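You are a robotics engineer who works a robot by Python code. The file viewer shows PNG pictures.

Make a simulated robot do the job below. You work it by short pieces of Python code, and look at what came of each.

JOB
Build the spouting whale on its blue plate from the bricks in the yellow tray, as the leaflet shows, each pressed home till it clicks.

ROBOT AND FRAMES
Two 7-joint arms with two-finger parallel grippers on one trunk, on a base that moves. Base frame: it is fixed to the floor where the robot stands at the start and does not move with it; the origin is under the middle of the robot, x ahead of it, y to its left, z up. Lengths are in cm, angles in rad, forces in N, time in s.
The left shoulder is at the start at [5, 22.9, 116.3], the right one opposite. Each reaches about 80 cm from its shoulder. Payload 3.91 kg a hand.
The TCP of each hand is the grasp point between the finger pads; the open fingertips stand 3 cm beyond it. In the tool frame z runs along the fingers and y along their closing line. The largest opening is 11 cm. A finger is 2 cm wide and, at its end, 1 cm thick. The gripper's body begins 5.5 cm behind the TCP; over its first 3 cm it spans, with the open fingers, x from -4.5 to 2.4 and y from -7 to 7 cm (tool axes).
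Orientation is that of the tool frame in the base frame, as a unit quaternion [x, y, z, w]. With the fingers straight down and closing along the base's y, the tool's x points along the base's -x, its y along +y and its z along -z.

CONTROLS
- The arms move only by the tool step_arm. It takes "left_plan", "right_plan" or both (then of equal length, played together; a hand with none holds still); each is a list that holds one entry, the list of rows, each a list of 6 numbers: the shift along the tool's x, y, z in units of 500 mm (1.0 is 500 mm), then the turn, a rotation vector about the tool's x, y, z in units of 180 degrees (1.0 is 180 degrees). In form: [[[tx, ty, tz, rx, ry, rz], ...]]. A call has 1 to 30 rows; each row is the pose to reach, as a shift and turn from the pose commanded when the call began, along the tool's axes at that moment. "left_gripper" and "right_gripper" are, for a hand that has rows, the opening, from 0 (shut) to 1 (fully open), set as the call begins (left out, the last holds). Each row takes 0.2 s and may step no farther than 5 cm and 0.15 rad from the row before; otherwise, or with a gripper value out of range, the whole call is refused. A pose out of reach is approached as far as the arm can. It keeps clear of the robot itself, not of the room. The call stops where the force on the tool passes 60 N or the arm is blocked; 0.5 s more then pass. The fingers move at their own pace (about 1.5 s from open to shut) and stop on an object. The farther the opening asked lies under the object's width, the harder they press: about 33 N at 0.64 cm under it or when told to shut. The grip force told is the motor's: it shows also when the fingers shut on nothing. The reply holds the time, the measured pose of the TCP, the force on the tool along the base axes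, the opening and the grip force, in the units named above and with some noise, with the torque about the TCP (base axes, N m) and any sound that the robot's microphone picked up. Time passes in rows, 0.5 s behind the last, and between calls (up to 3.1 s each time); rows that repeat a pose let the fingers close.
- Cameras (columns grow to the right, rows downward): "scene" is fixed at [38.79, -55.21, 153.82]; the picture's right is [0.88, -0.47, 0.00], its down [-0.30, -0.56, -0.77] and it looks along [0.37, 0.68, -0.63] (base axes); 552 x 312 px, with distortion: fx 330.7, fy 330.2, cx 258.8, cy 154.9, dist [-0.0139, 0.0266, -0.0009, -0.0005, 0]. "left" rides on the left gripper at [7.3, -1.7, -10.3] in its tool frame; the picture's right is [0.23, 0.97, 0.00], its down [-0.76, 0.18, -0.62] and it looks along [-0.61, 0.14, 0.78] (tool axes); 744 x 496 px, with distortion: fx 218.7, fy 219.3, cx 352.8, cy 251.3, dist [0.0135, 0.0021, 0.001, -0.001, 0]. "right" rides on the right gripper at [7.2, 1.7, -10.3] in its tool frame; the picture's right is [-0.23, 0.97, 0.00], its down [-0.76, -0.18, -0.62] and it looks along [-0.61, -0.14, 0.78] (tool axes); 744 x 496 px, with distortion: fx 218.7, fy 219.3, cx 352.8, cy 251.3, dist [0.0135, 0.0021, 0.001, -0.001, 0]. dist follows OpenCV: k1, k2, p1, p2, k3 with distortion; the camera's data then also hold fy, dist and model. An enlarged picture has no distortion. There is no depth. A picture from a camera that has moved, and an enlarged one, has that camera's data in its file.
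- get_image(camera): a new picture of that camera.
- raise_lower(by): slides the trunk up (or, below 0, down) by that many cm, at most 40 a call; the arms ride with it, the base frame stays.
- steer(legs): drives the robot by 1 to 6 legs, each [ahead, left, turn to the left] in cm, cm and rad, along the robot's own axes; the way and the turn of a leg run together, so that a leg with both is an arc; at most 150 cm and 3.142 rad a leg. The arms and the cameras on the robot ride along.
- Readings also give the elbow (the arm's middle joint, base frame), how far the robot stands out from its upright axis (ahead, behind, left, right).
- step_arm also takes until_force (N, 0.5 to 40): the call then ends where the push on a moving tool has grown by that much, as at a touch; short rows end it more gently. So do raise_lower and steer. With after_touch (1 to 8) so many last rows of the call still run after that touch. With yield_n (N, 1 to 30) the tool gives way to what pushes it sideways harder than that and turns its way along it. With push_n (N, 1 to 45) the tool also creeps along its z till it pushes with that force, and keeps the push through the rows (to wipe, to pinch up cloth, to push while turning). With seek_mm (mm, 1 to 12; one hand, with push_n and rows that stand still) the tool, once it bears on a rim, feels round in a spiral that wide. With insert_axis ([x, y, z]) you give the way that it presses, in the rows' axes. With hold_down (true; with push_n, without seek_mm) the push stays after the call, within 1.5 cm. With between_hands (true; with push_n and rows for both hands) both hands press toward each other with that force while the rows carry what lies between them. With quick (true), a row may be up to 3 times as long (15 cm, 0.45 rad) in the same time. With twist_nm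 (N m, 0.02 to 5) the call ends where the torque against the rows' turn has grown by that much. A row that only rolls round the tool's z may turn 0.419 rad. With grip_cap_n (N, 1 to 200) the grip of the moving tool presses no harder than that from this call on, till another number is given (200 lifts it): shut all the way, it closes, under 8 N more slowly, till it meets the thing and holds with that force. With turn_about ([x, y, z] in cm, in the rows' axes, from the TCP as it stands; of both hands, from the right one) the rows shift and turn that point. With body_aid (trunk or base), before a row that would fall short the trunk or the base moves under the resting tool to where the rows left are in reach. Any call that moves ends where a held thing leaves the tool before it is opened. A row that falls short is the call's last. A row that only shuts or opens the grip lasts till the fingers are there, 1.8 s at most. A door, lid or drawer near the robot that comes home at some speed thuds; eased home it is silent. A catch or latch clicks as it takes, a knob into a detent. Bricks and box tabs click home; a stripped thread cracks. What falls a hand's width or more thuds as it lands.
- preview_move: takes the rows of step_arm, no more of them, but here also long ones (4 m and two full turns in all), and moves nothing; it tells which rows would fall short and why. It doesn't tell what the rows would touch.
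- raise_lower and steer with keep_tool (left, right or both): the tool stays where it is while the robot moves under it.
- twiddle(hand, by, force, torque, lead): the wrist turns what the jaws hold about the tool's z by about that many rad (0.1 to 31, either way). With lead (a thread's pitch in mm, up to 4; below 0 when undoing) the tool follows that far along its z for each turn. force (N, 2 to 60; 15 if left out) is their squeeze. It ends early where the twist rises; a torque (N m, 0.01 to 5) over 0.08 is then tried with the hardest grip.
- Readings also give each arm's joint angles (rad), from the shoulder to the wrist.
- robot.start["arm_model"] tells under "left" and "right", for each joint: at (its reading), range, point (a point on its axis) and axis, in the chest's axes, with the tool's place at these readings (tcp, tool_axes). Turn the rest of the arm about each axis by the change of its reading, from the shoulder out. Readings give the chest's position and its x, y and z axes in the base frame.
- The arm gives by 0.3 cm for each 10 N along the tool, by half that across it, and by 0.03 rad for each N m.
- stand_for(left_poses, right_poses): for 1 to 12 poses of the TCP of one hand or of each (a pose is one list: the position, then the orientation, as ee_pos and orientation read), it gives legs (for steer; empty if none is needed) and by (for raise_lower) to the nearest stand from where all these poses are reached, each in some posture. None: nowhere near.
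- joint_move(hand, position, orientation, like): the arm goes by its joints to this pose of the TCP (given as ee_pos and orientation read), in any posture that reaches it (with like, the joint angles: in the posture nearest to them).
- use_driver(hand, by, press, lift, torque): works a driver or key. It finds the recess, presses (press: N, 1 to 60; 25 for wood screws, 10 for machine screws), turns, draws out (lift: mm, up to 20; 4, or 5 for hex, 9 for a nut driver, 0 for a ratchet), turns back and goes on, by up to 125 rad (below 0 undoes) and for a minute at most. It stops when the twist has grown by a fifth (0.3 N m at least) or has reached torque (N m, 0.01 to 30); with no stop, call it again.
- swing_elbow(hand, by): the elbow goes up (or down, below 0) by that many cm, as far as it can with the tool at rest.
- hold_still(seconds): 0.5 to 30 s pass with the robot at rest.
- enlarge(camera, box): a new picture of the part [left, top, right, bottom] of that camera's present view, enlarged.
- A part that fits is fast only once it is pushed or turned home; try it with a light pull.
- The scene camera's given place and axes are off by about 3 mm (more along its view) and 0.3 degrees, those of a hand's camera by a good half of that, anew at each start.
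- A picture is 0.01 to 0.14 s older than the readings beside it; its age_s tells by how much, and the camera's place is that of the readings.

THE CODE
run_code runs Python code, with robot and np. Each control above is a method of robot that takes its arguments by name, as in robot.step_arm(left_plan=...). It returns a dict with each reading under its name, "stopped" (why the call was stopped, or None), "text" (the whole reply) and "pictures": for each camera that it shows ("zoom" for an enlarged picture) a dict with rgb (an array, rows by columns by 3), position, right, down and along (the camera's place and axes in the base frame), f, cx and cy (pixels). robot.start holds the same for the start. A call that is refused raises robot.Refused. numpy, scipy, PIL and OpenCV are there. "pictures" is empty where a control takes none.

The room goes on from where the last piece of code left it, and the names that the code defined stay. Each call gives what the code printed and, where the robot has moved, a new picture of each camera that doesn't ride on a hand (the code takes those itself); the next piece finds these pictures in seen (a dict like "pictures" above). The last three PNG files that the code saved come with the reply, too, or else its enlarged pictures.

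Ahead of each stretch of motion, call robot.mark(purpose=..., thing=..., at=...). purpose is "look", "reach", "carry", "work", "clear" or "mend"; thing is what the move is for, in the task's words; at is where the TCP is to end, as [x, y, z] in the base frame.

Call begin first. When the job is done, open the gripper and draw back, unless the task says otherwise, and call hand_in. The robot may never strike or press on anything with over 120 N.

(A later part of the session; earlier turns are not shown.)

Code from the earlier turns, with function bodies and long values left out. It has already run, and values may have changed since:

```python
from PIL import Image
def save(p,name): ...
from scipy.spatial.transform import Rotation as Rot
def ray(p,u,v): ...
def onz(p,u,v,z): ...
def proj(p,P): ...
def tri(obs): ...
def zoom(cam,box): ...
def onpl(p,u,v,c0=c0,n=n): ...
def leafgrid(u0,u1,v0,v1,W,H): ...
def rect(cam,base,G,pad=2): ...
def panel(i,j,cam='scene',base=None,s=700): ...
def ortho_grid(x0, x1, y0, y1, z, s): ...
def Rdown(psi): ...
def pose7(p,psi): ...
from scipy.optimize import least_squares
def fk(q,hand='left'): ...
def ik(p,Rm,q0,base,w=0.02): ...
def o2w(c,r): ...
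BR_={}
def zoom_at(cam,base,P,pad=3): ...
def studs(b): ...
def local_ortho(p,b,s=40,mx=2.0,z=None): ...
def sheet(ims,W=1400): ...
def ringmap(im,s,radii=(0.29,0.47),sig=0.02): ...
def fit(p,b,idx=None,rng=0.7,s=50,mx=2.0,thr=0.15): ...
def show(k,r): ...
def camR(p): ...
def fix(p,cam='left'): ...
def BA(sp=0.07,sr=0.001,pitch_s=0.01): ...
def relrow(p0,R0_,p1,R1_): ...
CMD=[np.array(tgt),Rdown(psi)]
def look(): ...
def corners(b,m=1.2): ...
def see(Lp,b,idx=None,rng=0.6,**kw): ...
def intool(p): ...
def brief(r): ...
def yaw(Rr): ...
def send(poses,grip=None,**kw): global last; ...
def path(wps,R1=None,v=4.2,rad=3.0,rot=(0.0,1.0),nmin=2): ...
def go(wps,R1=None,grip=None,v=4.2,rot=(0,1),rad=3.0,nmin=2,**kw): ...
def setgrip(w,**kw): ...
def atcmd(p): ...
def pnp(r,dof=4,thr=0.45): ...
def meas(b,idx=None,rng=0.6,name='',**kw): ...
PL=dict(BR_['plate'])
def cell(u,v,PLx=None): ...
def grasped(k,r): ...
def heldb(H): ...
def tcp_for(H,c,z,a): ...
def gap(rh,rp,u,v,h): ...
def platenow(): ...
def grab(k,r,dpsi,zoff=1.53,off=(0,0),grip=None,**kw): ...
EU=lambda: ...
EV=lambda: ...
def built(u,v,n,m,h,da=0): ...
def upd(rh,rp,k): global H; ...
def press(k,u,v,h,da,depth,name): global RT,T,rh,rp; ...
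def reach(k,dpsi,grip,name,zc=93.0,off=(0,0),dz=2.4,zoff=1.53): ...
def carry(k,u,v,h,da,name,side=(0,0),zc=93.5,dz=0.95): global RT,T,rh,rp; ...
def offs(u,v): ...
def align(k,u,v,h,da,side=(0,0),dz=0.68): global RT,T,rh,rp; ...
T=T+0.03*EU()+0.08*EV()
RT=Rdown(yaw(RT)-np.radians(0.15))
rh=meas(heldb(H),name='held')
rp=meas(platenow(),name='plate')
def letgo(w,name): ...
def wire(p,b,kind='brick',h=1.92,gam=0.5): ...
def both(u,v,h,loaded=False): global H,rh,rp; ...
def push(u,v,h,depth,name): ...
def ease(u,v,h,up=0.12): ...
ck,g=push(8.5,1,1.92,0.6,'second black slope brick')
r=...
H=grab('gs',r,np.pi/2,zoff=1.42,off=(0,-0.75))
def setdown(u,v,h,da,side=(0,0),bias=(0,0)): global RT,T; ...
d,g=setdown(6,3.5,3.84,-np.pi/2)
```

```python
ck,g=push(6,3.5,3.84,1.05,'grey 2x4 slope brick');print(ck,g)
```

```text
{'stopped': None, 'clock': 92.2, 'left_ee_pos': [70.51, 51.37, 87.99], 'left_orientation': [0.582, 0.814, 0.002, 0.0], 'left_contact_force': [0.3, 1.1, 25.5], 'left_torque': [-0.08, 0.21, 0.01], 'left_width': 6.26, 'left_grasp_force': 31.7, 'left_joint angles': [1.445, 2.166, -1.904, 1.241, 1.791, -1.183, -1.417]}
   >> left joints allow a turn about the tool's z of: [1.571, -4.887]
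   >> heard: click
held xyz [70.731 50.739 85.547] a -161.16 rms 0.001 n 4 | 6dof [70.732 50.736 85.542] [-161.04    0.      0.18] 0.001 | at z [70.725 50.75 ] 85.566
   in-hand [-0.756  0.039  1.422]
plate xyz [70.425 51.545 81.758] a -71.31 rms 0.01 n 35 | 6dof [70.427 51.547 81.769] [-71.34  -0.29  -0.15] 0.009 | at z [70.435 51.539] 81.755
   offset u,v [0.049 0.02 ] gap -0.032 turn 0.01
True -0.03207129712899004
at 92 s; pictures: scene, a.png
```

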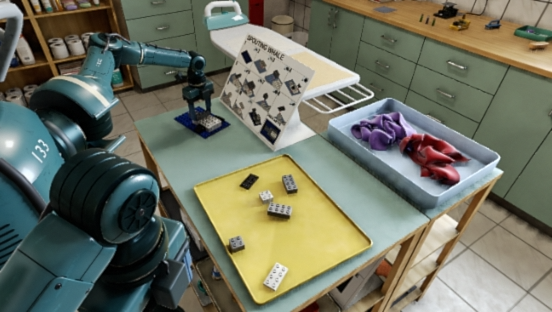

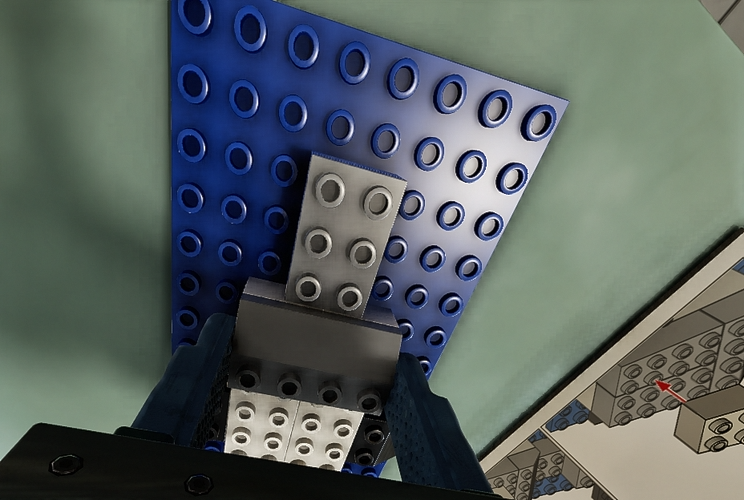

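```python
g=ease(6,3.5,3.84,0.08);assert g<0.06
robot.mark(purpose='clear',thing='grey 2x4 slope brick',at=(T+[0,0,2.5]).tolist())
send([(T+[0,0,dz],RT) for dz in (0.0,0.0,0.0,0.9,2.5)],7.8)
r=reach('gA',0,4.8,'grey 2x4 brick',zc=94)
assert len(r['obs'])>=6
H=grab('gA',r,0,zoff=1.5)
carry('gA',8.5,4.5,3.84,0,'grey 2x4 brick',side=(0.45,0),zc=95,dz=0.9)
print(grasped('gA',rh))
```

```text
{'stopped': None, 'clock': 93.0, 'left_ee_pos': [70.49, 51.3, 88.04], 'left_orientation': [0.583, 0.812, 0.0, 0.001], 'left_contact_force': [-0.7, -0.5, -2.1], 'left_torque': [0.01, 0.01, 0.01], 'left_width': 6.24, 'left_grasp_force': 32.2, 'left_joint angles': [1.436, 2.175, -1.89, 1.255, 1.791, -1.19, -1.415]}
   >> left joints allow a turn about the tool's z of: [1.571, -4.887]
held xyz [70.729 50.741 86.681] a -161.12 rms 0.002 n 4 | 6dof [70.729 50.741 86.68 ] [-161.1     0.      0.04] 0.001 | at z [70.725 50.75 ] 86.696
   in-hand [-0.753  0.038  1.418]
plate xyz [70.428 51.544 82.886] a -71.33 rms 0.01 n 34 | 6dof [70.43  51.546 82.89 ] [-71.36  -0.35  -0.06] 0.009 | at z [70.457 51.498] 82.776
   offset u,v [0.047 0.017] gap -0.03 turn 0.02
{'stopped': None, 'clock': 94.6, 'left_ee_pos': [70.45, 51.36, 90.64], 'left_orientation': [0.583, 0.812, 0.0, 0.001], 'left_contact_force': [0.9, 0.7, 0.6], 'left_torque': [0.02, -0.02, 0.0], 'left_width': 7.76, 'left_grasp_force': 0.0, 'left_joint angles': [1.393, 2.201, -1.805, 1.285, 1.787, -1.243, -1.405]}
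   >> left joints allow a turn about the tool's z of: [1.571, -4.887]
{'stopped': None, 'clock': 98.2, 'left_ee_pos': [81.44, 4.77, 88.3], 'left_orientation': [0.796, 0.605, 0.001, 0.0], 'left_contact_force': [0.3, 0.3, -1.0], 'left_torque': [-0.04, 0.0, -0.02], 'left_width': 4.77, 'left_grasp_force': 0.0, 'left_joint angles': [1.251, 1.293, -1.447, 1.457, 1.503, -1.377, -0.873]}
   >> left joints allow a turn about the tool's z of: [2.094, -3.84]
gA xyz [81.412  5.008 84.507] a -105.56 rms 0.002 n 8 | 6dof [81.412  5.01  84.51 ] [-105.58   -0.29    0.03] 0.001 | at z [81.417  5.003] 84.488
{'stopped': None, 'clock': 99.2, 'left_ee_pos': [81.43, 4.96, 86.08], 'left_orientation': [0.796, 0.605, 0.002, 0.001], 'left_contact_force': [-0.3, -0.3, 0.6], 'left_torque': [-0.01, -0.01, -0.01], 'left_width': 4.77, 'left_grasp_force': 0.1, 'left_joint angles': [1.204, 1.278, -1.459, 1.436, 1.496, -1.316, -0.878]}
   >> left joints allow a turn about the tool's z of: [2.094, -3.84]
{'stopped': None, 'clock': 99.9, 'left_ee_pos': [81.43, 4.95, 86.07], 'left_orientation': [0.796, 0.605, 0.002, 0.001], 'left_contact_force': [0.4, 0.6, 0.4], 'left_torque': [0.0, -0.01, -0.01], 'left_width': 3.01, 'left_grasp_force': 33.3, 'left_joint angles': [1.203, 1.278, -1.459, 1.436, 1.496, -1.316, -0.878]}
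   >> left_mean force: [0.25, -0.11, 0.15]
   >> left joints allow a turn about the tool's z of: [2.094, -3.84]
held xyz [81.439  4.976 84.505] a -105.51 rms 0.004 n 8 | 6dof [81.439  4.958 84.474] [-105.58   -0.39   -0.34] 0.004 | at z [81.445  4.978] 84.507
{'k': 'gA', 't': array([-0.02419449,  0.03467146,  1.50152145]), 'da': np.float64(0.000848756688047958)}
[73.44 47.52 88.12] -71.37409830064654
{'stopped': None, 'clock': 103.6, 'left_ee_pos': [73.64, 47.1, 88.99], 'left_orientation': [0.583, 0.812, 0.001, 0.001], 'left_contact_force': [0.9, -0.2, -0.5], 'left_torque': [-0.06, -0.01, 0.0], 'left_width': 3.01, 'left_grasp_force': 33.4, 'left_joint angles': [1.372, 2.1, -1.817, 1.309, 1.787, -1.196, -1.285]}
   >> left joints allow a turn about the tool's z of: [1.745, -4.363]
held xyz [73.612 47.074 87.519] a -71.35 rms 0.004 n 8 | 6dof [73.617 47.066 87.503] [-71.41  -0.43  -0.18] 0.004 | at z [73.606 47.077] 87.516
plate xyz [70.473 51.561 82.811] a -71.38 rms 0.016 n 25 | 6dof [70.483 51.565 82.807] [-71.4   -0.57   0.23] 0.015 | at z [70.475 51.556] 82.776
   offset u,v [ 0.454 -0.057] gap 0.868 turn 0.03
{'k': 'gA', 't': array([-0.02823893,  0.01954229,  1.49801152]), 'da': np.float64(0.00034249140268194367)}
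at 104 s; pictures: scene, a.png
```

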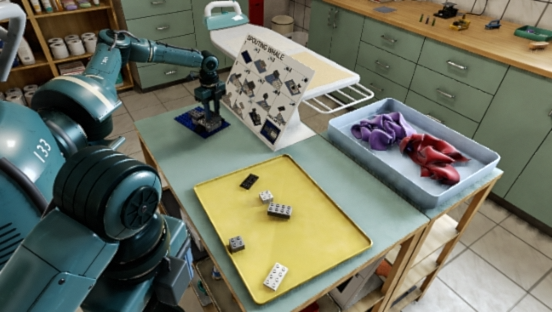

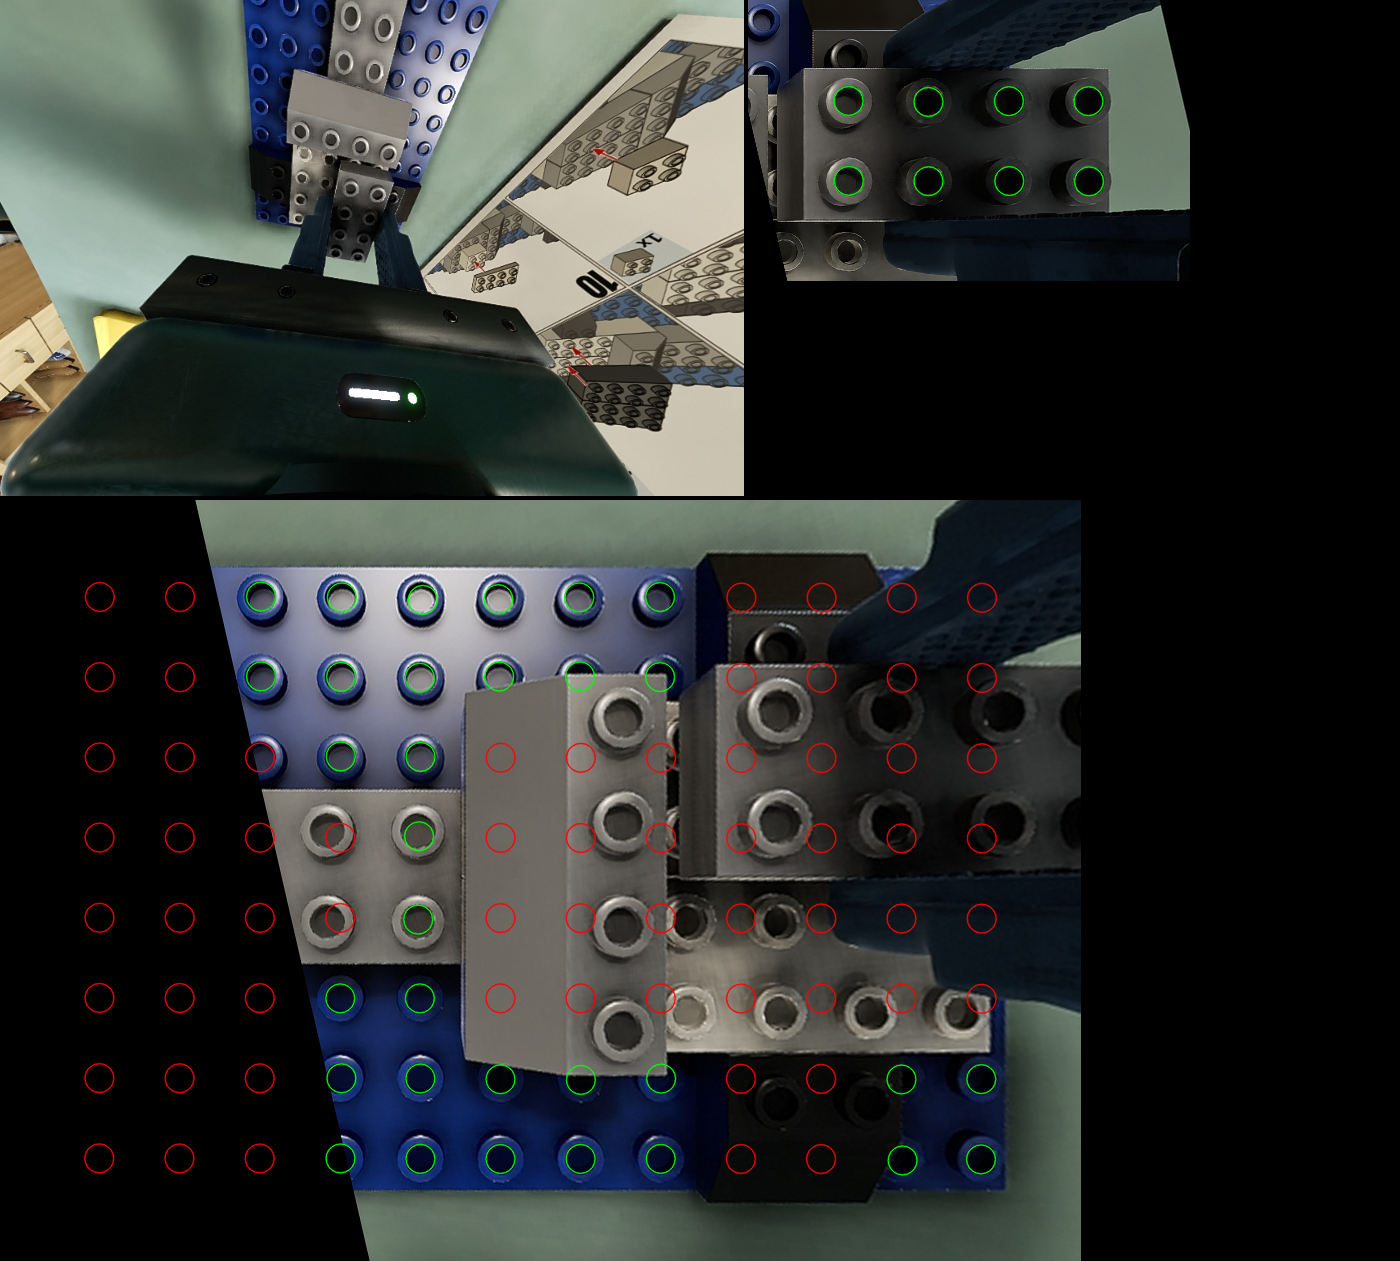

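```python
rb=meas(built(6,3.5,4,1,3.84,-np.pi/2),name='slope');print(cell(6,3.5,dict(c=rp['x'][:2],a=rp['x'][3])))
d,g=setdown(8.5,4.5,3.84,0,side=(0.05,0.01),bias=(0.03,0.015))
assert np.linalg.norm(d)<0.06 or g<0.35
ck,g=push(8.5,4.5,3.84,1.05,'grey 2x4 brick');print(ck,g)
```

```text
slope xyz [70.753 50.801 86.657] a -161.38 rms 0.001 n 4 | 6dof [70.754 50.801 86.657] [-161.42    0.     -0.2 ] 0.0 | at z [70.757 50.79 ] 86.616
[70.72833918 50.80260595]
{'stopped': None, 'clock': 104.6, 'left_ee_pos': [73.49, 47.63, 88.68], 'left_orientation': [0.583, 0.812, 0.001, 0.0], 'left_contact_force': [-0.9, -0.2, -0.6], 'left_torque': [0.0, 0.0, 0.01], 'left_width': 3.01, 'left_grasp_force': 32.8, 'left_joint angles': [1.379, 2.098, -1.831, 1.297, 1.792, -1.189, -1.299]}
   >> left joints allow a turn about the tool's z of: [1.571, -4.363]
held xyz [73.535 47.469 87.212] a -71.42 rms 0.004 n 8 | 6dof [73.541 47.459 87.192] [-71.48  -0.43  -0.22] 0.004 | at z [73.528 47.472] 87.211
   in-hand [-0.03   0.02   1.501]
plate xyz [70.476 51.579 82.832] a -71.44 rms 0.013 n 26 | 6dof [70.483 51.581 82.829] [-71.45  -0.38   0.19] 0.013 | at z [70.475 51.575] 82.811
   offset u,v [0.064 0.006] gap 0.539 turn 0.06
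{'stopped': None, 'clock': 105.4, 'left_ee_pos': [73.57, 47.43, 88.56], 'left_orientation': [0.582, 0.813, 0.004, 0.0], 'left_contact_force': [-0.3, -0.1, 4.6], 'left_torque': [0.15, 0.08, 0.01], 'left_width': 3.01, 'left_grasp_force': 32.8, 'left_joint angles': [1.379, 2.094, -1.838, 1.295, 1.791, -1.182, -1.295]}
   >> left joints allow a turn about the tool's z of: [1.571, -4.712]
held xyz [73.534 47.492 86.889] a -71.42 rms 0.004 n 8 | 6dof [73.541 47.482 86.87 ] [-71.47  -0.39  -0.21] 0.004 | at z [73.527 47.497] 86.892
   in-hand [-0.032  0.021  1.504]
plate xyz [70.463 51.602 82.619] a -71.47 rms 0.013 n 26 | 6dof [70.472 51.607 82.611] [-71.49  -0.49   0.04] 0.012 | at z [70.451 51.623] 82.832
   offset u,v [0.066 0.021] gap 0.433 turn 0.09
Traceback (most recent call last):
  File "code43", line 3, in <module>
    assert np.linalg.norm(d)<0.06 or g<0.35
           ^^^^^^^^^^^^^^^^^^^^^^^^^^^^^^^^
AssertionError
at 105 s; pictures: scene, 284_zoom.png, 286_zoom.png, 287_zoom.png
```

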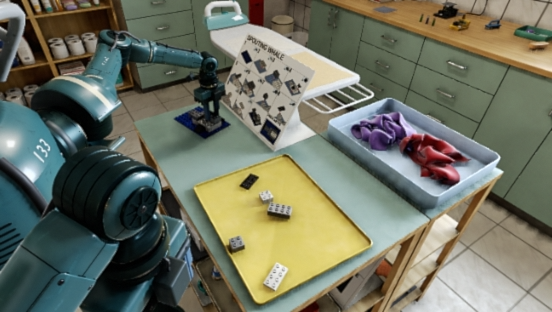

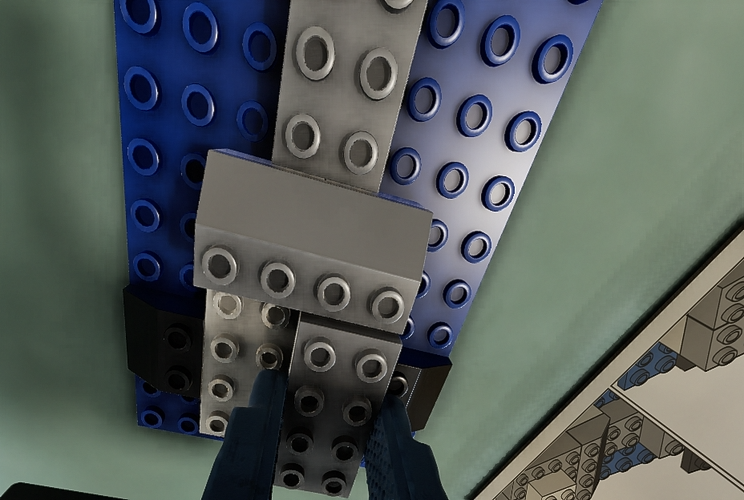

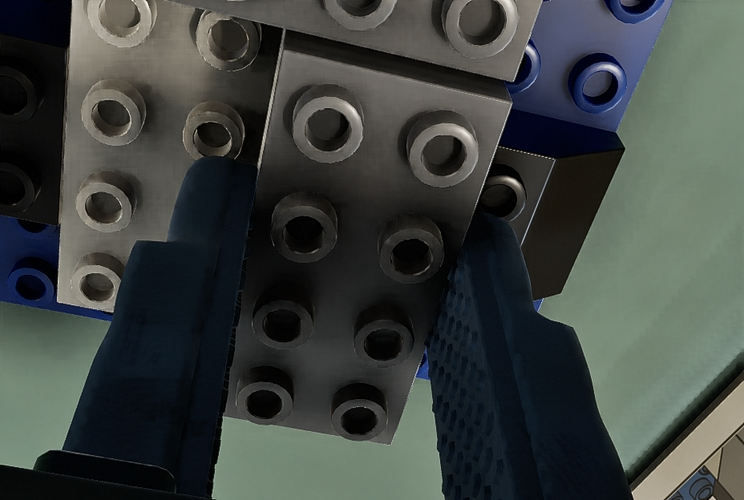

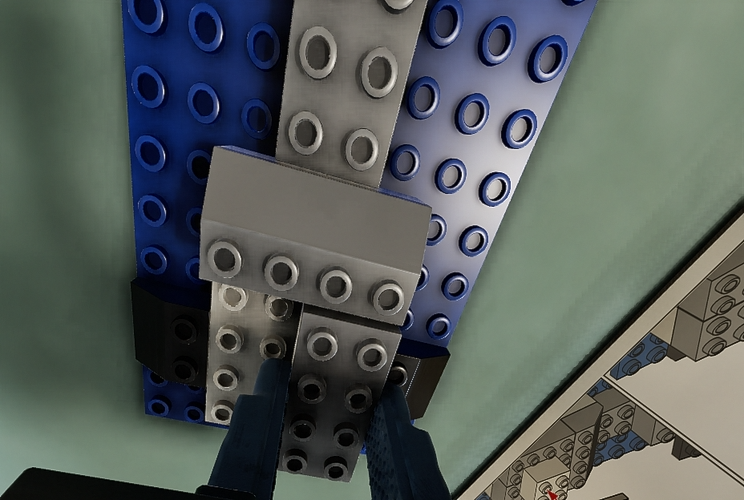

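```python
def nudge(u,v,h,dd):
    global T
    T=T-dd;send([(T+[0,0,dz],RT) for dz in (0.46,0.42,0.22)]);return both(u,v,h)
d,g=nudge(8.5,4.5,3.84,0.06*EU()+0.005*EV())
assert np.linalg.norm(d)<0.045 or g<0.37
ck,g=push(8.5,4.5,3.84,1.05,'grey 2x4 brick');print(ck,g)
```

```text
{'stopped': None, 'clock': 106.4, 'left_ee_pos': [73.58, 47.53, 88.56], 'left_orientation': [0.583, 0.813, 0.001, 0.001], 'left_contact_force': [-0.4, -0.2, 3.2], 'left_torque': [0.01, 0.03, 0.0], 'left_width': 3.01, 'left_grasp_force': 32.7, 'left_joint angles': [1.382, 2.093, -1.84, 1.288, 1.794, -1.183, -1.302]}
   >> left joints allow a turn about the tool's z of: [1.571, -4.712]
held xyz [73.511 47.547 86.889] a -71.42 rms 0.004 n 8 | 6dof [73.517 47.537 86.868] [-71.47  -0.38  -0.23] 0.003 | at z [73.503 47.552] 86.892
   in-hand [-0.032  0.02   1.504]
plate xyz [70.442 51.586 82.695] a -71.39 rms 0.014 n 26 | 6dof [70.45  51.589 82.691] [-71.41  -0.44   0.21] 0.013 | at z [70.435 51.603] 82.832
   offset u,v [-0.001  0.033] gap 0.357 turn 0.01
{'stopped': None, 'clock': 107.6, 'left_ee_pos': [73.56, 47.57, 88.26], 'left_orientation': [0.583, 0.813, 0.004, 0.003], 'left_contact_force': [-1.3, 1.8, 22.9], 'left_torque': [0.05, 0.07, -0.06], 'left_width': 3.01, 'left_grasp_force': 32.7, 'left_joint angles': [1.389, 2.086, -1.861, 1.278, 1.799, -1.168, -1.307]}
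   >> left joints allow a turn about the tool's z of: [1.571, -4.712]
   >> heard: click
held xyz [73.511 47.545 85.619] a -71.45 rms 0.004 n 8 | 6dof [73.516 47.537 85.602] [-71.51  -0.49  -0.19] 0.004 | at z [73.503 47.552] 85.622
   in-hand [-0.033  0.02   1.504]
plate xyz [70.431 51.577 81.799] a -71.46 rms 0.011 n 22 | 6dof [70.439 51.58  81.79 ] [-71.48  -0.48   0.23] 0.01 | at z [70.437 51.564] 81.695
   offset u,v [-0.008  0.052] gap -0.017 turn 0.07
True -0.016852635134920746
at 108 s; pictures: scene, a.png
```

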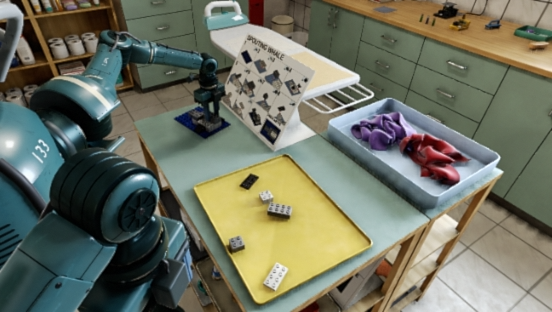

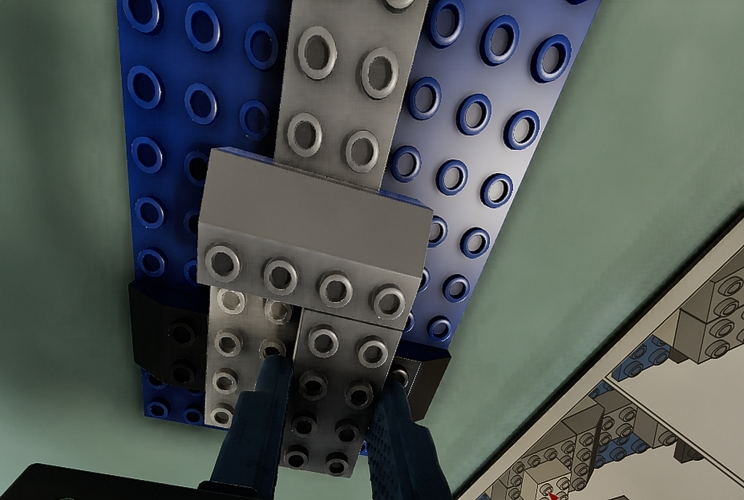

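```python
g=ease(8.5,4.5,3.84,0.08);assert g<0.06
letgo(4.4,'grey 2x4 brick')
r=reach('gB',0,4.0,'second grey 2x4 brick',zc=95,zoff=2.68,dz=1.2)
x=r['x'];go([x[:3]+[0,0,2.68]],Rdown(x[3]),v=1.0,grip=3.3,nmin=3)
r=meas(dict(BR_['gB'],c=x[:2],z=x[2],a=x[3]),name='gB');print(grasped('gB',r))
save(zoom('left',[290,130,430,250]),'a.png')
```

```text
{'stopped': None, 'clock': 108.5, 'left_ee_pos': [73.57, 47.56, 88.22], 'left_orientation': [0.583, 0.812, 0.001, 0.002], 'left_contact_force': [0.6, 0.3, -2.0], 'left_torque': [-0.02, -0.05, 0.01], 'left_width': 3.01, 'left_grasp_force': 32.8, 'left_joint angles': [1.382, 2.091, -1.848, 1.288, 1.799, -1.175, -1.304]}
   >> left joints allow a turn about the tool's z of: [1.571, -4.712]
held xyz [73.511 47.544 86.749] a -71.46 rms 0.004 n 8 | 6dof [73.515 47.538 86.735] [-71.5   -0.44  -0.16] 0.004 | at z [73.503 47.552] 86.752
   in-hand [-0.035  0.02   1.505]
plate xyz [70.43  51.578 82.922] a -71.48 rms 0.011 n 23 | 6dof [70.438 51.581 82.914] [-71.49  -0.5    0.25] 0.01 | at z [70.435 51.568] 82.832
   offset u,v [-0.007  0.054] gap -0.01 turn 0.09
{'stopped': None, 'clock': 109.2, 'left_ee_pos': [73.48, 47.49, 88.21], 'left_orientation': [0.583, 0.812, 0.0, 0.001], 'left_contact_force': [1.8, -0.2, -0.6], 'left_torque': [0.0, 0.0, 0.0], 'left_width': 4.45, 'left_grasp_force': 0.0, 'left_joint angles': [1.384, 2.093, -1.852, 1.288, 1.799, -1.173, -1.306]}
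   >> left joints allow a turn about the tool's z of: [1.571, -4.712]
{'stopped': None, 'clock': 113.2, 'left_ee_pos': [73.44, -2.94, 88.25], 'left_orientation': [0.359, 0.933, 0.002, -0.001], 'left_contact_force': [-1.0, 0.1, -0.4], 'left_torque': [0.03, 0.01, 0.02], 'left_width': 4.04, 'left_grasp_force': 0.1, 'left_joint angles': [1.246, 1.194, -1.435, 1.709, 1.428, -1.426, 0.586]}
   >> left joints allow a turn about the tool's z of: [3.491, -2.443]
gB xyz [73.377 -2.728 84.442] a -42.21 rms 0.002 n 8 | 6dof [73.376 -2.727 84.447] [-42.23  -0.37   0.03] 0.001 | at z [73.354 -2.713] 84.488
{'stopped': None, 'clock': 114.1, 'left_ee_pos': [73.4, -2.76, 87.24], 'left_orientation': [0.359, 0.933, 0.002, -0.001], 'left_contact_force': [0.7, 0.5, -0.9], 'left_torque': [0.03, 0.01, 0.01], 'left_width': 3.34, 'left_grasp_force': 0.1, 'left_joint angles': [1.222, 1.189, -1.442, 1.698, 1.415, -1.396, 0.583]}
   >> left joints allow a turn about the tool's z of: [3.491, -2.443]
gB xyz [73.352 -2.693 84.477] a -42.43 rms 0.003 n 8 | 6dof [73.357 -2.695 84.467] [-42.49  -0.67  -0.14] 0.002 | at z [73.371 -2.704] 84.442
{'k': 'gB', 't': array([0.04270347, 0.00881145, 2.64494564]), 'da': np.float64(-0.003876278056306859)}
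at 114 s; pictures: scene, a.png
```

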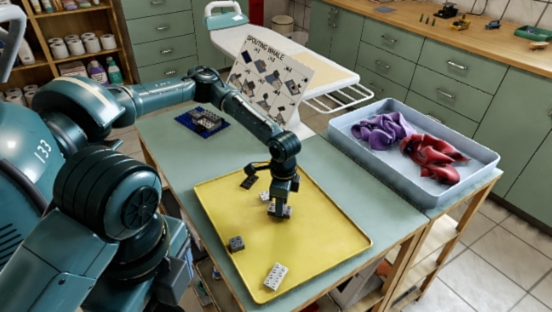

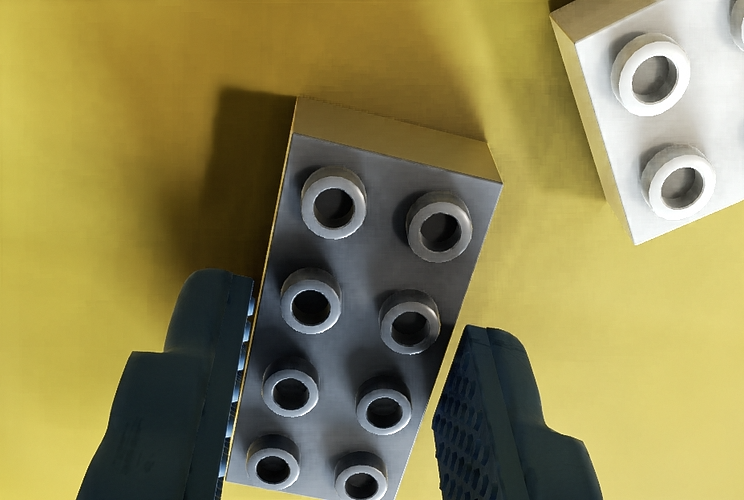

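```python
send([(CMD[0]+[0,0,0.06],CMD[1])]*6,0,grip_cap_n=15)
rr=meas(dict(BR_['gB'],c=x[:2],z=x[2],a=x[3]),name='gB');H=grasped('gB',rr);print(H)
save(zoom('left',[290,130,430,250]),'a.png')
```

```text
{'stopped': None, 'clock': 115.7, 'left_ee_pos': [73.35, -2.75, 87.24], 'left_orientation': [0.359, 0.933, 0.002, -0.001], 'left_contact_force': [0.6, -0.8, 0.4], 'left_torque': [0.0, 0.01, 0.0], 'left_width': 3.06, 'left_grasp_force': 12.8, 'left_joint angles': [1.22, 1.19, -1.442, 1.7, 1.415, -1.396, 0.585]}
   >> left_mean force: [0.02, -0.01, 0.12]
   >> left joints allow a turn about the tool's z of: [3.491, -2.443]
gB xyz [73.373 -2.689 84.537] a -42.29 rms 0.003 n 8 | 6dof [73.382 -2.693 84.518] [-42.35  -0.54  -0.22] 0.002 | at z [73.415 -2.717] 84.442
{'k': 'gB', 't': array([0.02986198, 0.0257211 , 2.64544752]), 'da': np.float64(-0.0014407736070685129)}
at 116 s; pictures: scene, a.png
```

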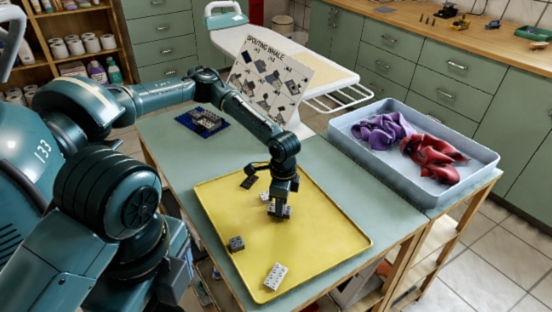

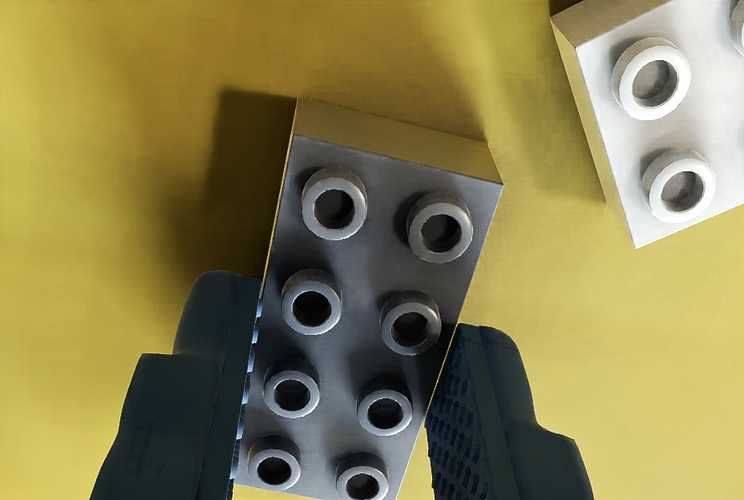

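```python
zz=zoom('left',[290,130,430,250])
for q,y in (((459,323),1.55),((257,277),-1.55),((426,424),1.55)):
    o,d_=ray(intool(zz),*q);print((o+d_*(y-o[1])/d_[1]).round(2))
robot.mark(purpose='mend',thing='second grey 2x4 brick',at=(CMD[0]+[0,0,.08]).tolist())
send([(CMD[0]+[0,0,0.0],CMD[1])],3.45)
P=CMD[0]+[0,0,0.08]
send([(P,CMD[1])])
rr=meas(dict(BR_['gB'],c=x[:2],z=x[2],a=x[3]),name='gB');print(grasped('gB',rr))
setgrip(0)
rr=meas(dict(BR_['gB'],c=x[:2],z=x[2],a=x[3]),name='gB');H=grasped('gB',rr);print(H)
save(zoom('left',[290,130,430,250]),'a.png')
```

```text
[1.07 1.55 2.71]
[-14.91  -1.55  37.06]
[-0.8   1.55  2.61]
{'stopped': None, 'clock': 116.7, 'left_ee_pos': [73.35, -2.75, 87.24], 'left_orientation': [0.359, 0.933, 0.002, -0.001], 'left_contact_force': [-0.2, -0.7, -0.4], 'left_torque': [0.03, 0.0, 0.01], 'left_width': 3.43, 'left_grasp_force': 0.0, 'left_joint angles': [1.22, 1.19, -1.442, 1.7, 1.415, -1.396, 0.585]}
   >> left_mean force: [0.1, -0.21, -0.04]
   >> left joints allow a turn about the tool's z of: [3.491, -2.443]
{'stopped': None, 'clock': 117.2, 'left_ee_pos': [73.33, -2.83, 87.28], 'left_orientation': [0.359, 0.933, 0.002, -0.001], 'left_contact_force': [-0.8, 0.6, -0.9], 'left_torque': [-0.02, 0.02, 0.0], 'left_width': 3.43, 'left_grasp_force': 0.0, 'left_joint angles': [1.222, 1.19, -1.44, 1.7, 1.415, -1.398, 0.585]}
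   >> left joints allow a turn about the tool's z of: [3.491, -2.443]
gB xyz [73.369 -2.683 84.533] a -42.29 rms 0.003 n 8 | 6dof [73.369 -2.683 84.533] [-42.34  -0.61  -0.03] 0.001 | at z [73.412 -2.712] 84.442
{'k': 'gB', 't': array([0.03654986, 0.02748782, 2.72967579]), 'da': np.float64(-0.0014889621534142083)}
{'stopped': None, 'clock': 118.0, 'left_ee_pos': [73.33, -2.82, 87.29], 'left_orientation': [0.359, 0.933, 0.002, -0.001], 'left_contact_force': [0.0, -0.3, -0.4], 'left_torque': [0.01, -0.03, 0.05], 'left_width': 3.1, 'left_grasp_force': 12.7, 'left_joint angles': [1.222, 1.19, -1.44, 1.7, 1.415, -1.398, 0.585]}
   >> left_mean force: [-0.01, -0.05, 0.2]
   >> left joints allow a turn about the tool's z of: [3.491, -2.443]
gB xyz [73.372 -2.687 84.514] a -42.22 rms 0.004 n 8 | 6dof [73.38  -2.69  84.496] [-42.29  -0.68  -0.21] 0.002 | at z [73.405 -2.706] 84.442
{'k': 'gB', 't': array([0.03186531, 0.02731684, 2.74880839]), 'da': np.float64(-0.0002836409396441697)}
at 118 s; pictures: scene, a.png
```

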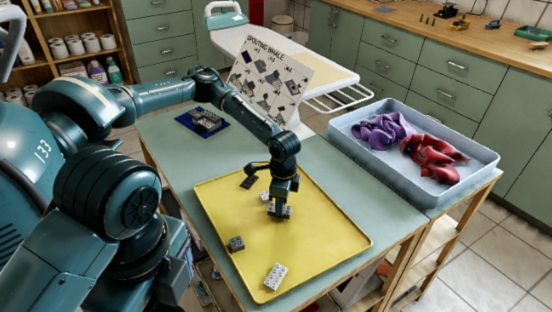

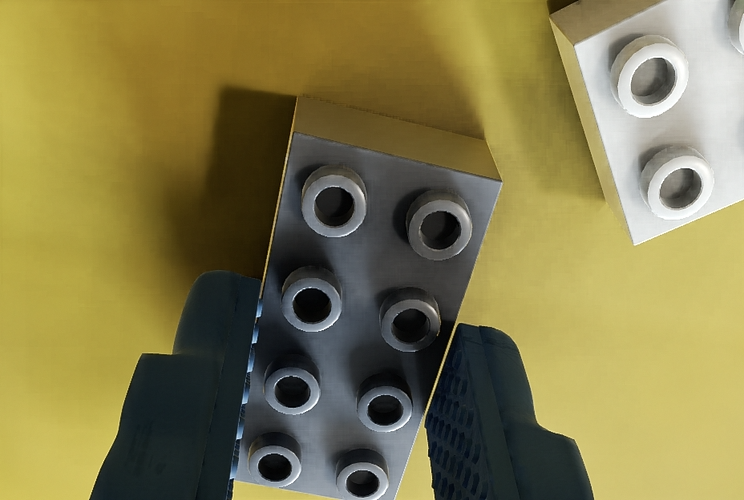

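```python
T,RT=tcp_for(H,cell(8.5,2.5),PL['z']+3.84,PL['a'])
robot.mark(purpose='carry',thing='second grey 2x4 brick',at=T.tolist())
go([CMD[0]+[0,0,1.5]],v=1.0,nmin=3)
rr=meas(heldb(H),name='gB');print(grasped('gB',rr))
save(zoom('left',[290,130,430,250]),'a.png')
Sn=robot.get_image(camera='scene')['pictures']['scene']
save(zoom_at('scene',Sn,corners(heldb(H)),14),'b.png')
```

```text
{'stopped': None, 'clock': 119.0, 'left_ee_pos': [73.41, -2.73, 88.72], 'left_orientation': [0.359, 0.933, 0.002, -0.001], 'left_contact_force': [-0.1, 0.5, 0.6], 'left_torque': [0.02, -0.02, -0.05], 'left_width': 3.1, 'left_grasp_force': 13.1, 'left_joint angles': [1.243, 1.203, -1.422, 1.716, 1.431, -1.433, 0.583]}
   >> left joints allow a turn about the tool's z of: [3.491, -2.443]
gB xyz [73.368 -2.684 86.021] a -42.21 rms 0.003 n 8 | 6dof [73.372 -2.686 86.011] [-42.28  -0.71  -0.13] 0.002 | at z [73.372 -2.687] 86.014
{'k': 'gB', 't': array([0.03725523, 0.02639697, 2.74108739]), 'da': np.float64(-0.00013504822740073585)}
at 119 s; pictures: scene, a.png, b.png
```

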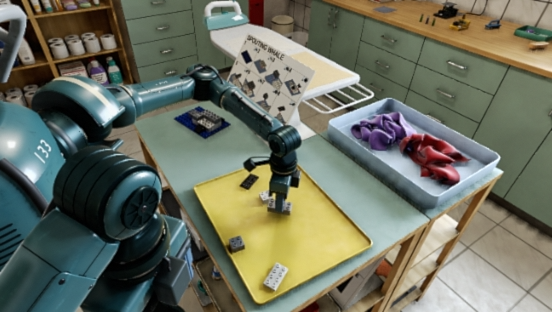

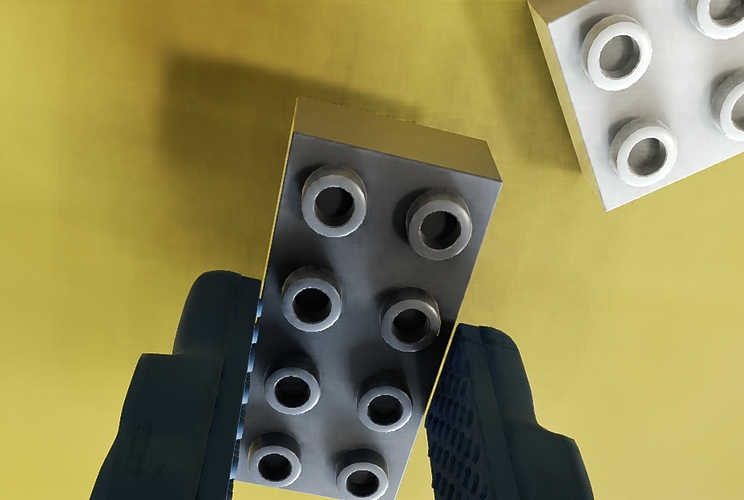

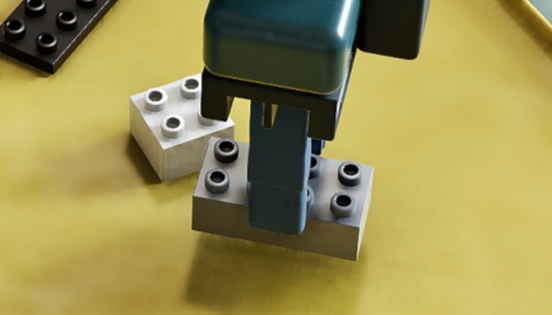

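```python
H=grasped('gB',rr)
carry('gB',8.5,2.5,3.84,0,'second grey 2x4 brick',side=(0.45,-0.45),zc=96,dz=1.1)
print(grasped('gB',rh))
rb=meas(built(6,3.5,4,1,3.84,-np.pi/2),name='slope');print(cell(6,3.5,dict(c=rp['x'][:2],a=rp['x'][3])))
```

```text
[70.43 46.47 89.41] -71.46735548504138
{'stopped': 'stopped in row 17 (left hand): the held thing left the tool; the commanded pose is now the measured one', 'clock': 123.5, 'left_ee_pos': [70.2, 45.86, 91.35], 'left_orientation': [0.585, 0.811, 0.003, 0.003], 'left_contact_force': [-0.8, 0.6, 2.1], 'left_torque': [0.05, -0.03, 0.03], 'left_width': 0.01, 'left_grasp_force': 1.8, 'left_joint angles': [1.351, 2.239, -1.74, 1.513, 1.733, -1.232, -1.208]}
   >> left joints allow a turn about the tool's z of: [1.745, -4.712]
   >> stopped in row 17 (left hand): the held thing left the tool; the commanded pose is now the measured one
Traceback (most recent call last):
  File "code29", line 10, in carry
    rh=meas(heldb(H),name='held');rp=meas(PL,name='plate');gap(rh,rp,u,v,h)
  File "code20", line 16, in meas
    r['x'],e,n=pnp(r);x6,e6,_=pnp(r,6);r['x6']=x6
               ~~~^^^
  File "code20", line 12, in pnp
    s=least_squares(f,np.r_[b['c'],b['z'],b['a'],np.zeros(dof-4)],loss='soft_l1',f_scale=1.5)
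  File "code20", line 11, in f
    return np.r_[np.cross(Rr.apply(loc)+x[:3]-O,D).ravel()/0.01,x[4:]/0.1,(x[2]-b['z'])/0.5]
                 ~~~~~~~~^^^^^^^^^^^^^^^^^^^^^^^^^
ValueError: incompatible dimensions for cross product
(dimension must be 2 or 3)
at 123 s; pictures: scene, 325_zoom.png
```

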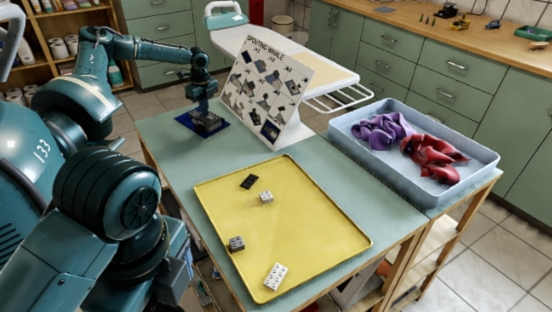

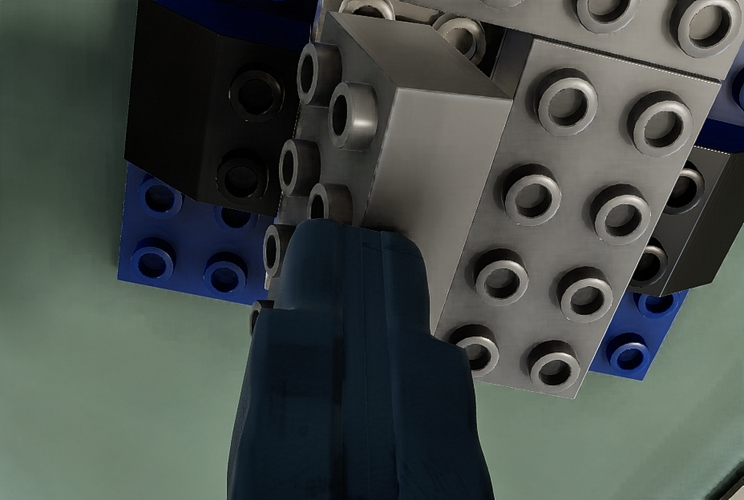

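```python
Sn=robot.get_image(camera='scene')['pictures']['scene']
Zs=fix(zoom('scene',[180,100,236,140]),'scene');save(Zs,'b.png')
rp=meas(PL,name='plate');rb=meas(built(8.5,4.5,4,2,3.84),name='gA');rb=meas(built(6,3.5,4,1,3.84,-np.pi/2),name='slope');print(cell(8.5,4.5),cell(6,3.5),CMD[0],CMD[1].as_quat())
Zh=atcmd(zoom('left',[280,140,440,270]));sheet([look()['rgb'],Zh['rgb']],1500).save('a.png')
Image.fromarray((255*(Zs['rgb']/255.)**0.6).astype(np.uint8)).resize((1104,630),Image.BICUBIC).save('b.png')
```

```text
plate xyz [70.458 51.527 82.802] a -71.33 rms 0.012 n 26 | 6dof [70.463 51.53  82.81 ] [-71.35  -0.55   0.19] 0.01 | at z [70.448 51.524] 82.832
gA xyz [73.585 47.472 86.577] a -71.23 rms 0.003 n 8 | 6dof [73.585 47.472 86.577] [-71.24  -0.06  -0.01] 0.002 | at z [73.54  47.502] 86.672
slope xyz [70.78  50.762 86.592] a -161.32 rms 0.002 n 4 | 6dof [70.776 50.764 86.61 ] [-161.37    0.     -0.28] 0.002 | at z [70.759 50.771] 86.672
[73.47250129 47.53508508] [70.6845368  50.81948062] [70.2  45.86 91.35] [0.58401844 0.81174039 0.         0.        ]
at 123 s; pictures: a.png, b.png
```

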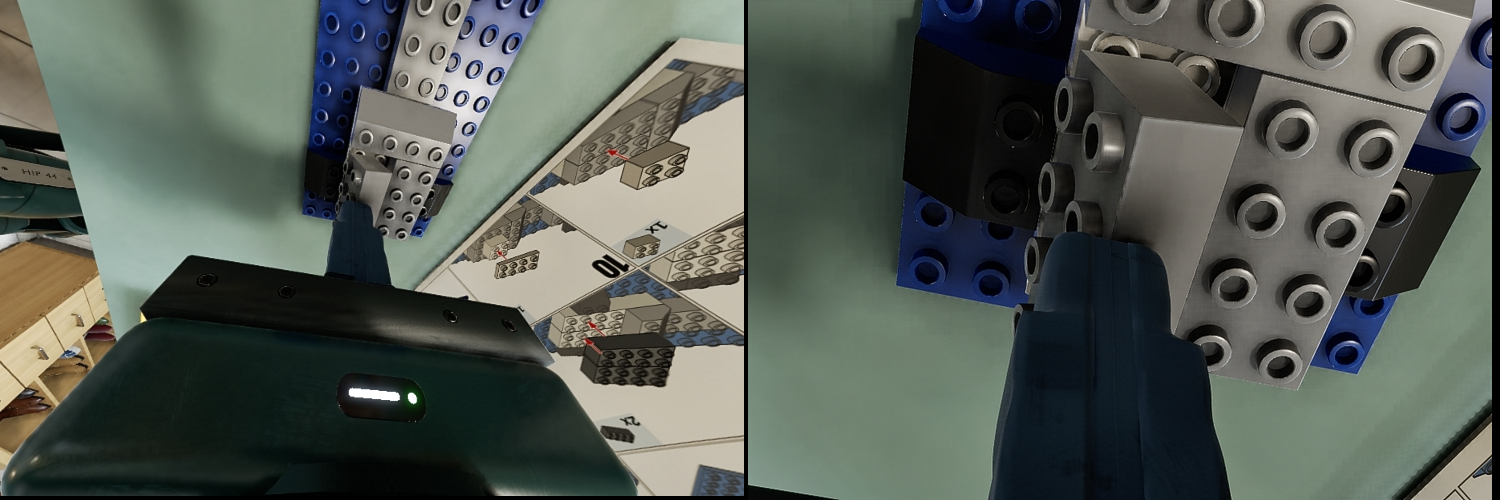

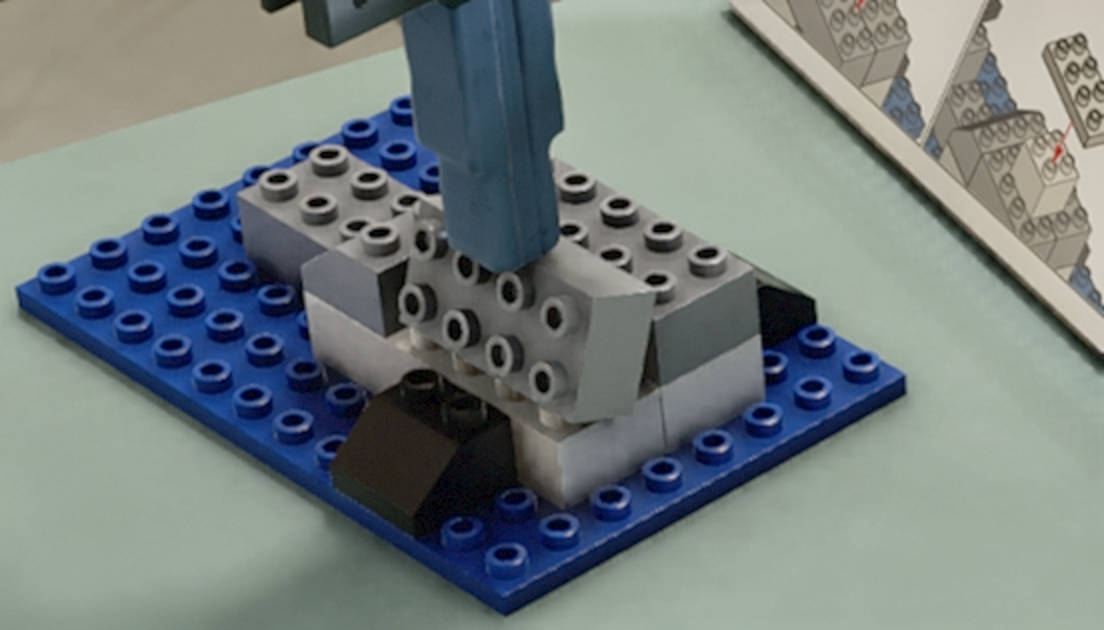

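```python
def fit6(obs,x0):
    # brick frame: origin at centre of the underside, x along the length, z up through the studs
    def f(x):
        Rr=Rot.from_euler('ZYX',x[3:]);res=[]
        for p,uv,L_,w in obs:
            o,d=ray(p,*uv);res.append(w*np.cross(Rr.apply(L_)+x[:3]-o,d))
        return np.concatenate(res)
    s=least_squares(f,x0);return s.x,np.abs(s.fun).max()
ob=[(Zh,(1143-748,120),(-3.18,1.58,1.92),1),(Zh,(1244-748,128),(-3.18,1.58,0),1),(Zh,(1083-748,50),(-3.18,-1.58,1.92),1),
(Zh,(1093-748,142),(-2.4,.8,2.32),1),(Zh,(1064-748,102),(-2.4,-.8,2.32),1),(Zh,(1048-748,184),(-.8,-.8,2.32),1)]
x6,e=fit6(ob,[*cell(8.9,3.2),86,PL['a'],0,1.2]);print(x6[:3],np.degrees(x6[3:]),e)
Rk=Rot.from_euler('ZYX',x6[3:]);print('top edge',Rk.apply([0,1.58,1.92])+x6[:3],'stud',Rk.apply([0.8,1.27,2.32])+x6[:3],'tcp',CMD[0])
obs_=[(Zs,(u/2,v/2),(a,b,2.32),1) for (u,v),(a,b) in zip([(424,241),(466,266),(509,291),(553,316),(413,303),(455,328),(498,353),(542,379)],[(a,b) for b in(.8,-.8) for a in(-2.4,-.8,.8,2.4)])]
obs_+=[(Zs,(595/2,296/2),(3.18,1.58,1.92),1),(Zs,(654/2,291/2),(3.18,1.58,0),1),(Zs,(573/2,421/2),(3.18,-1.58,1.92),1),(Zs,(633/2,414/2),(3.18,-1.58,0),1)]
xs,e=fit6(obs_+[(a,b,c,0.3) for a,b,c,_ in ob],x6);print(xs[:3],np.degrees(xs[3:]),e)
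robot.mark(purpose='mend',thing='second grey 2x4 brick',at=(CMD[0]+[0,0,2]).tolist())
go([CMD[0]+[0,0,2.0]],v=1.0,nmin=4)
Zs=fix(zoom('scene',[180,100,236,140]),'scene')
rp=meas(PL,name='plate');rb=meas(built(8.5,4.5,4,2,3.84),name='gA')
Zh=atcmd(zoom('left',[290,130,430,245]));save(Zh,'a.png')
Image.fromarray((255*(Zs['rgb']/255.)**0.6).astype(np.uint8)).resize((1104,630),Image.BICUBIC).save('b.png')
```

```text
[71.52451954 46.08788764 85.69574021] [-71.7404705    1.40367368  70.29122636] 0.038812001208474944
top edge [70.33040388 45.63883602 87.83004113] stud [70.12289511 44.73225454 87.65354711] tcp [70.2  45.86 91.35]
[71.56023584 46.13937021 86.03316399] [-71.51969195  -0.39072091  70.20513196] 0.05229291776335643
{'stopped': None, 'clock': 124.7, 'left_ee_pos': [70.22, 45.85, 93.13], 'left_orientation': [0.585, 0.811, 0.002, 0.003], 'left_contact_force': [-0.1, 0.9, -0.2], 'left_torque': [0.01, -0.03, -0.02], 'left_width': 0.01, 'left_grasp_force': 2.0, 'left_joint angles': [1.328, 2.257, -1.677, 1.525, 1.742, -1.278, -1.206]}
   >> left joints allow a turn about the tool's z of: [1.745, -4.712]
plate xyz [70.431 51.571 82.888] a -71.32 rms 0.013 n 29 | 6dof [70.434 51.572 82.9  ] [-71.33  -0.38   0.16] 0.012 | at z [70.443 51.57 ] 82.832
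gA xyz [73.545 47.519 86.688] a -71.24 rms 0.002 n 8 | 6dof [73.542 47.521 86.695] [-71.28  -0.58  -0.01] 0.001 | at z [73.553 47.516] 86.672
at 125 s; pictures: scene, a.png, b.png
```

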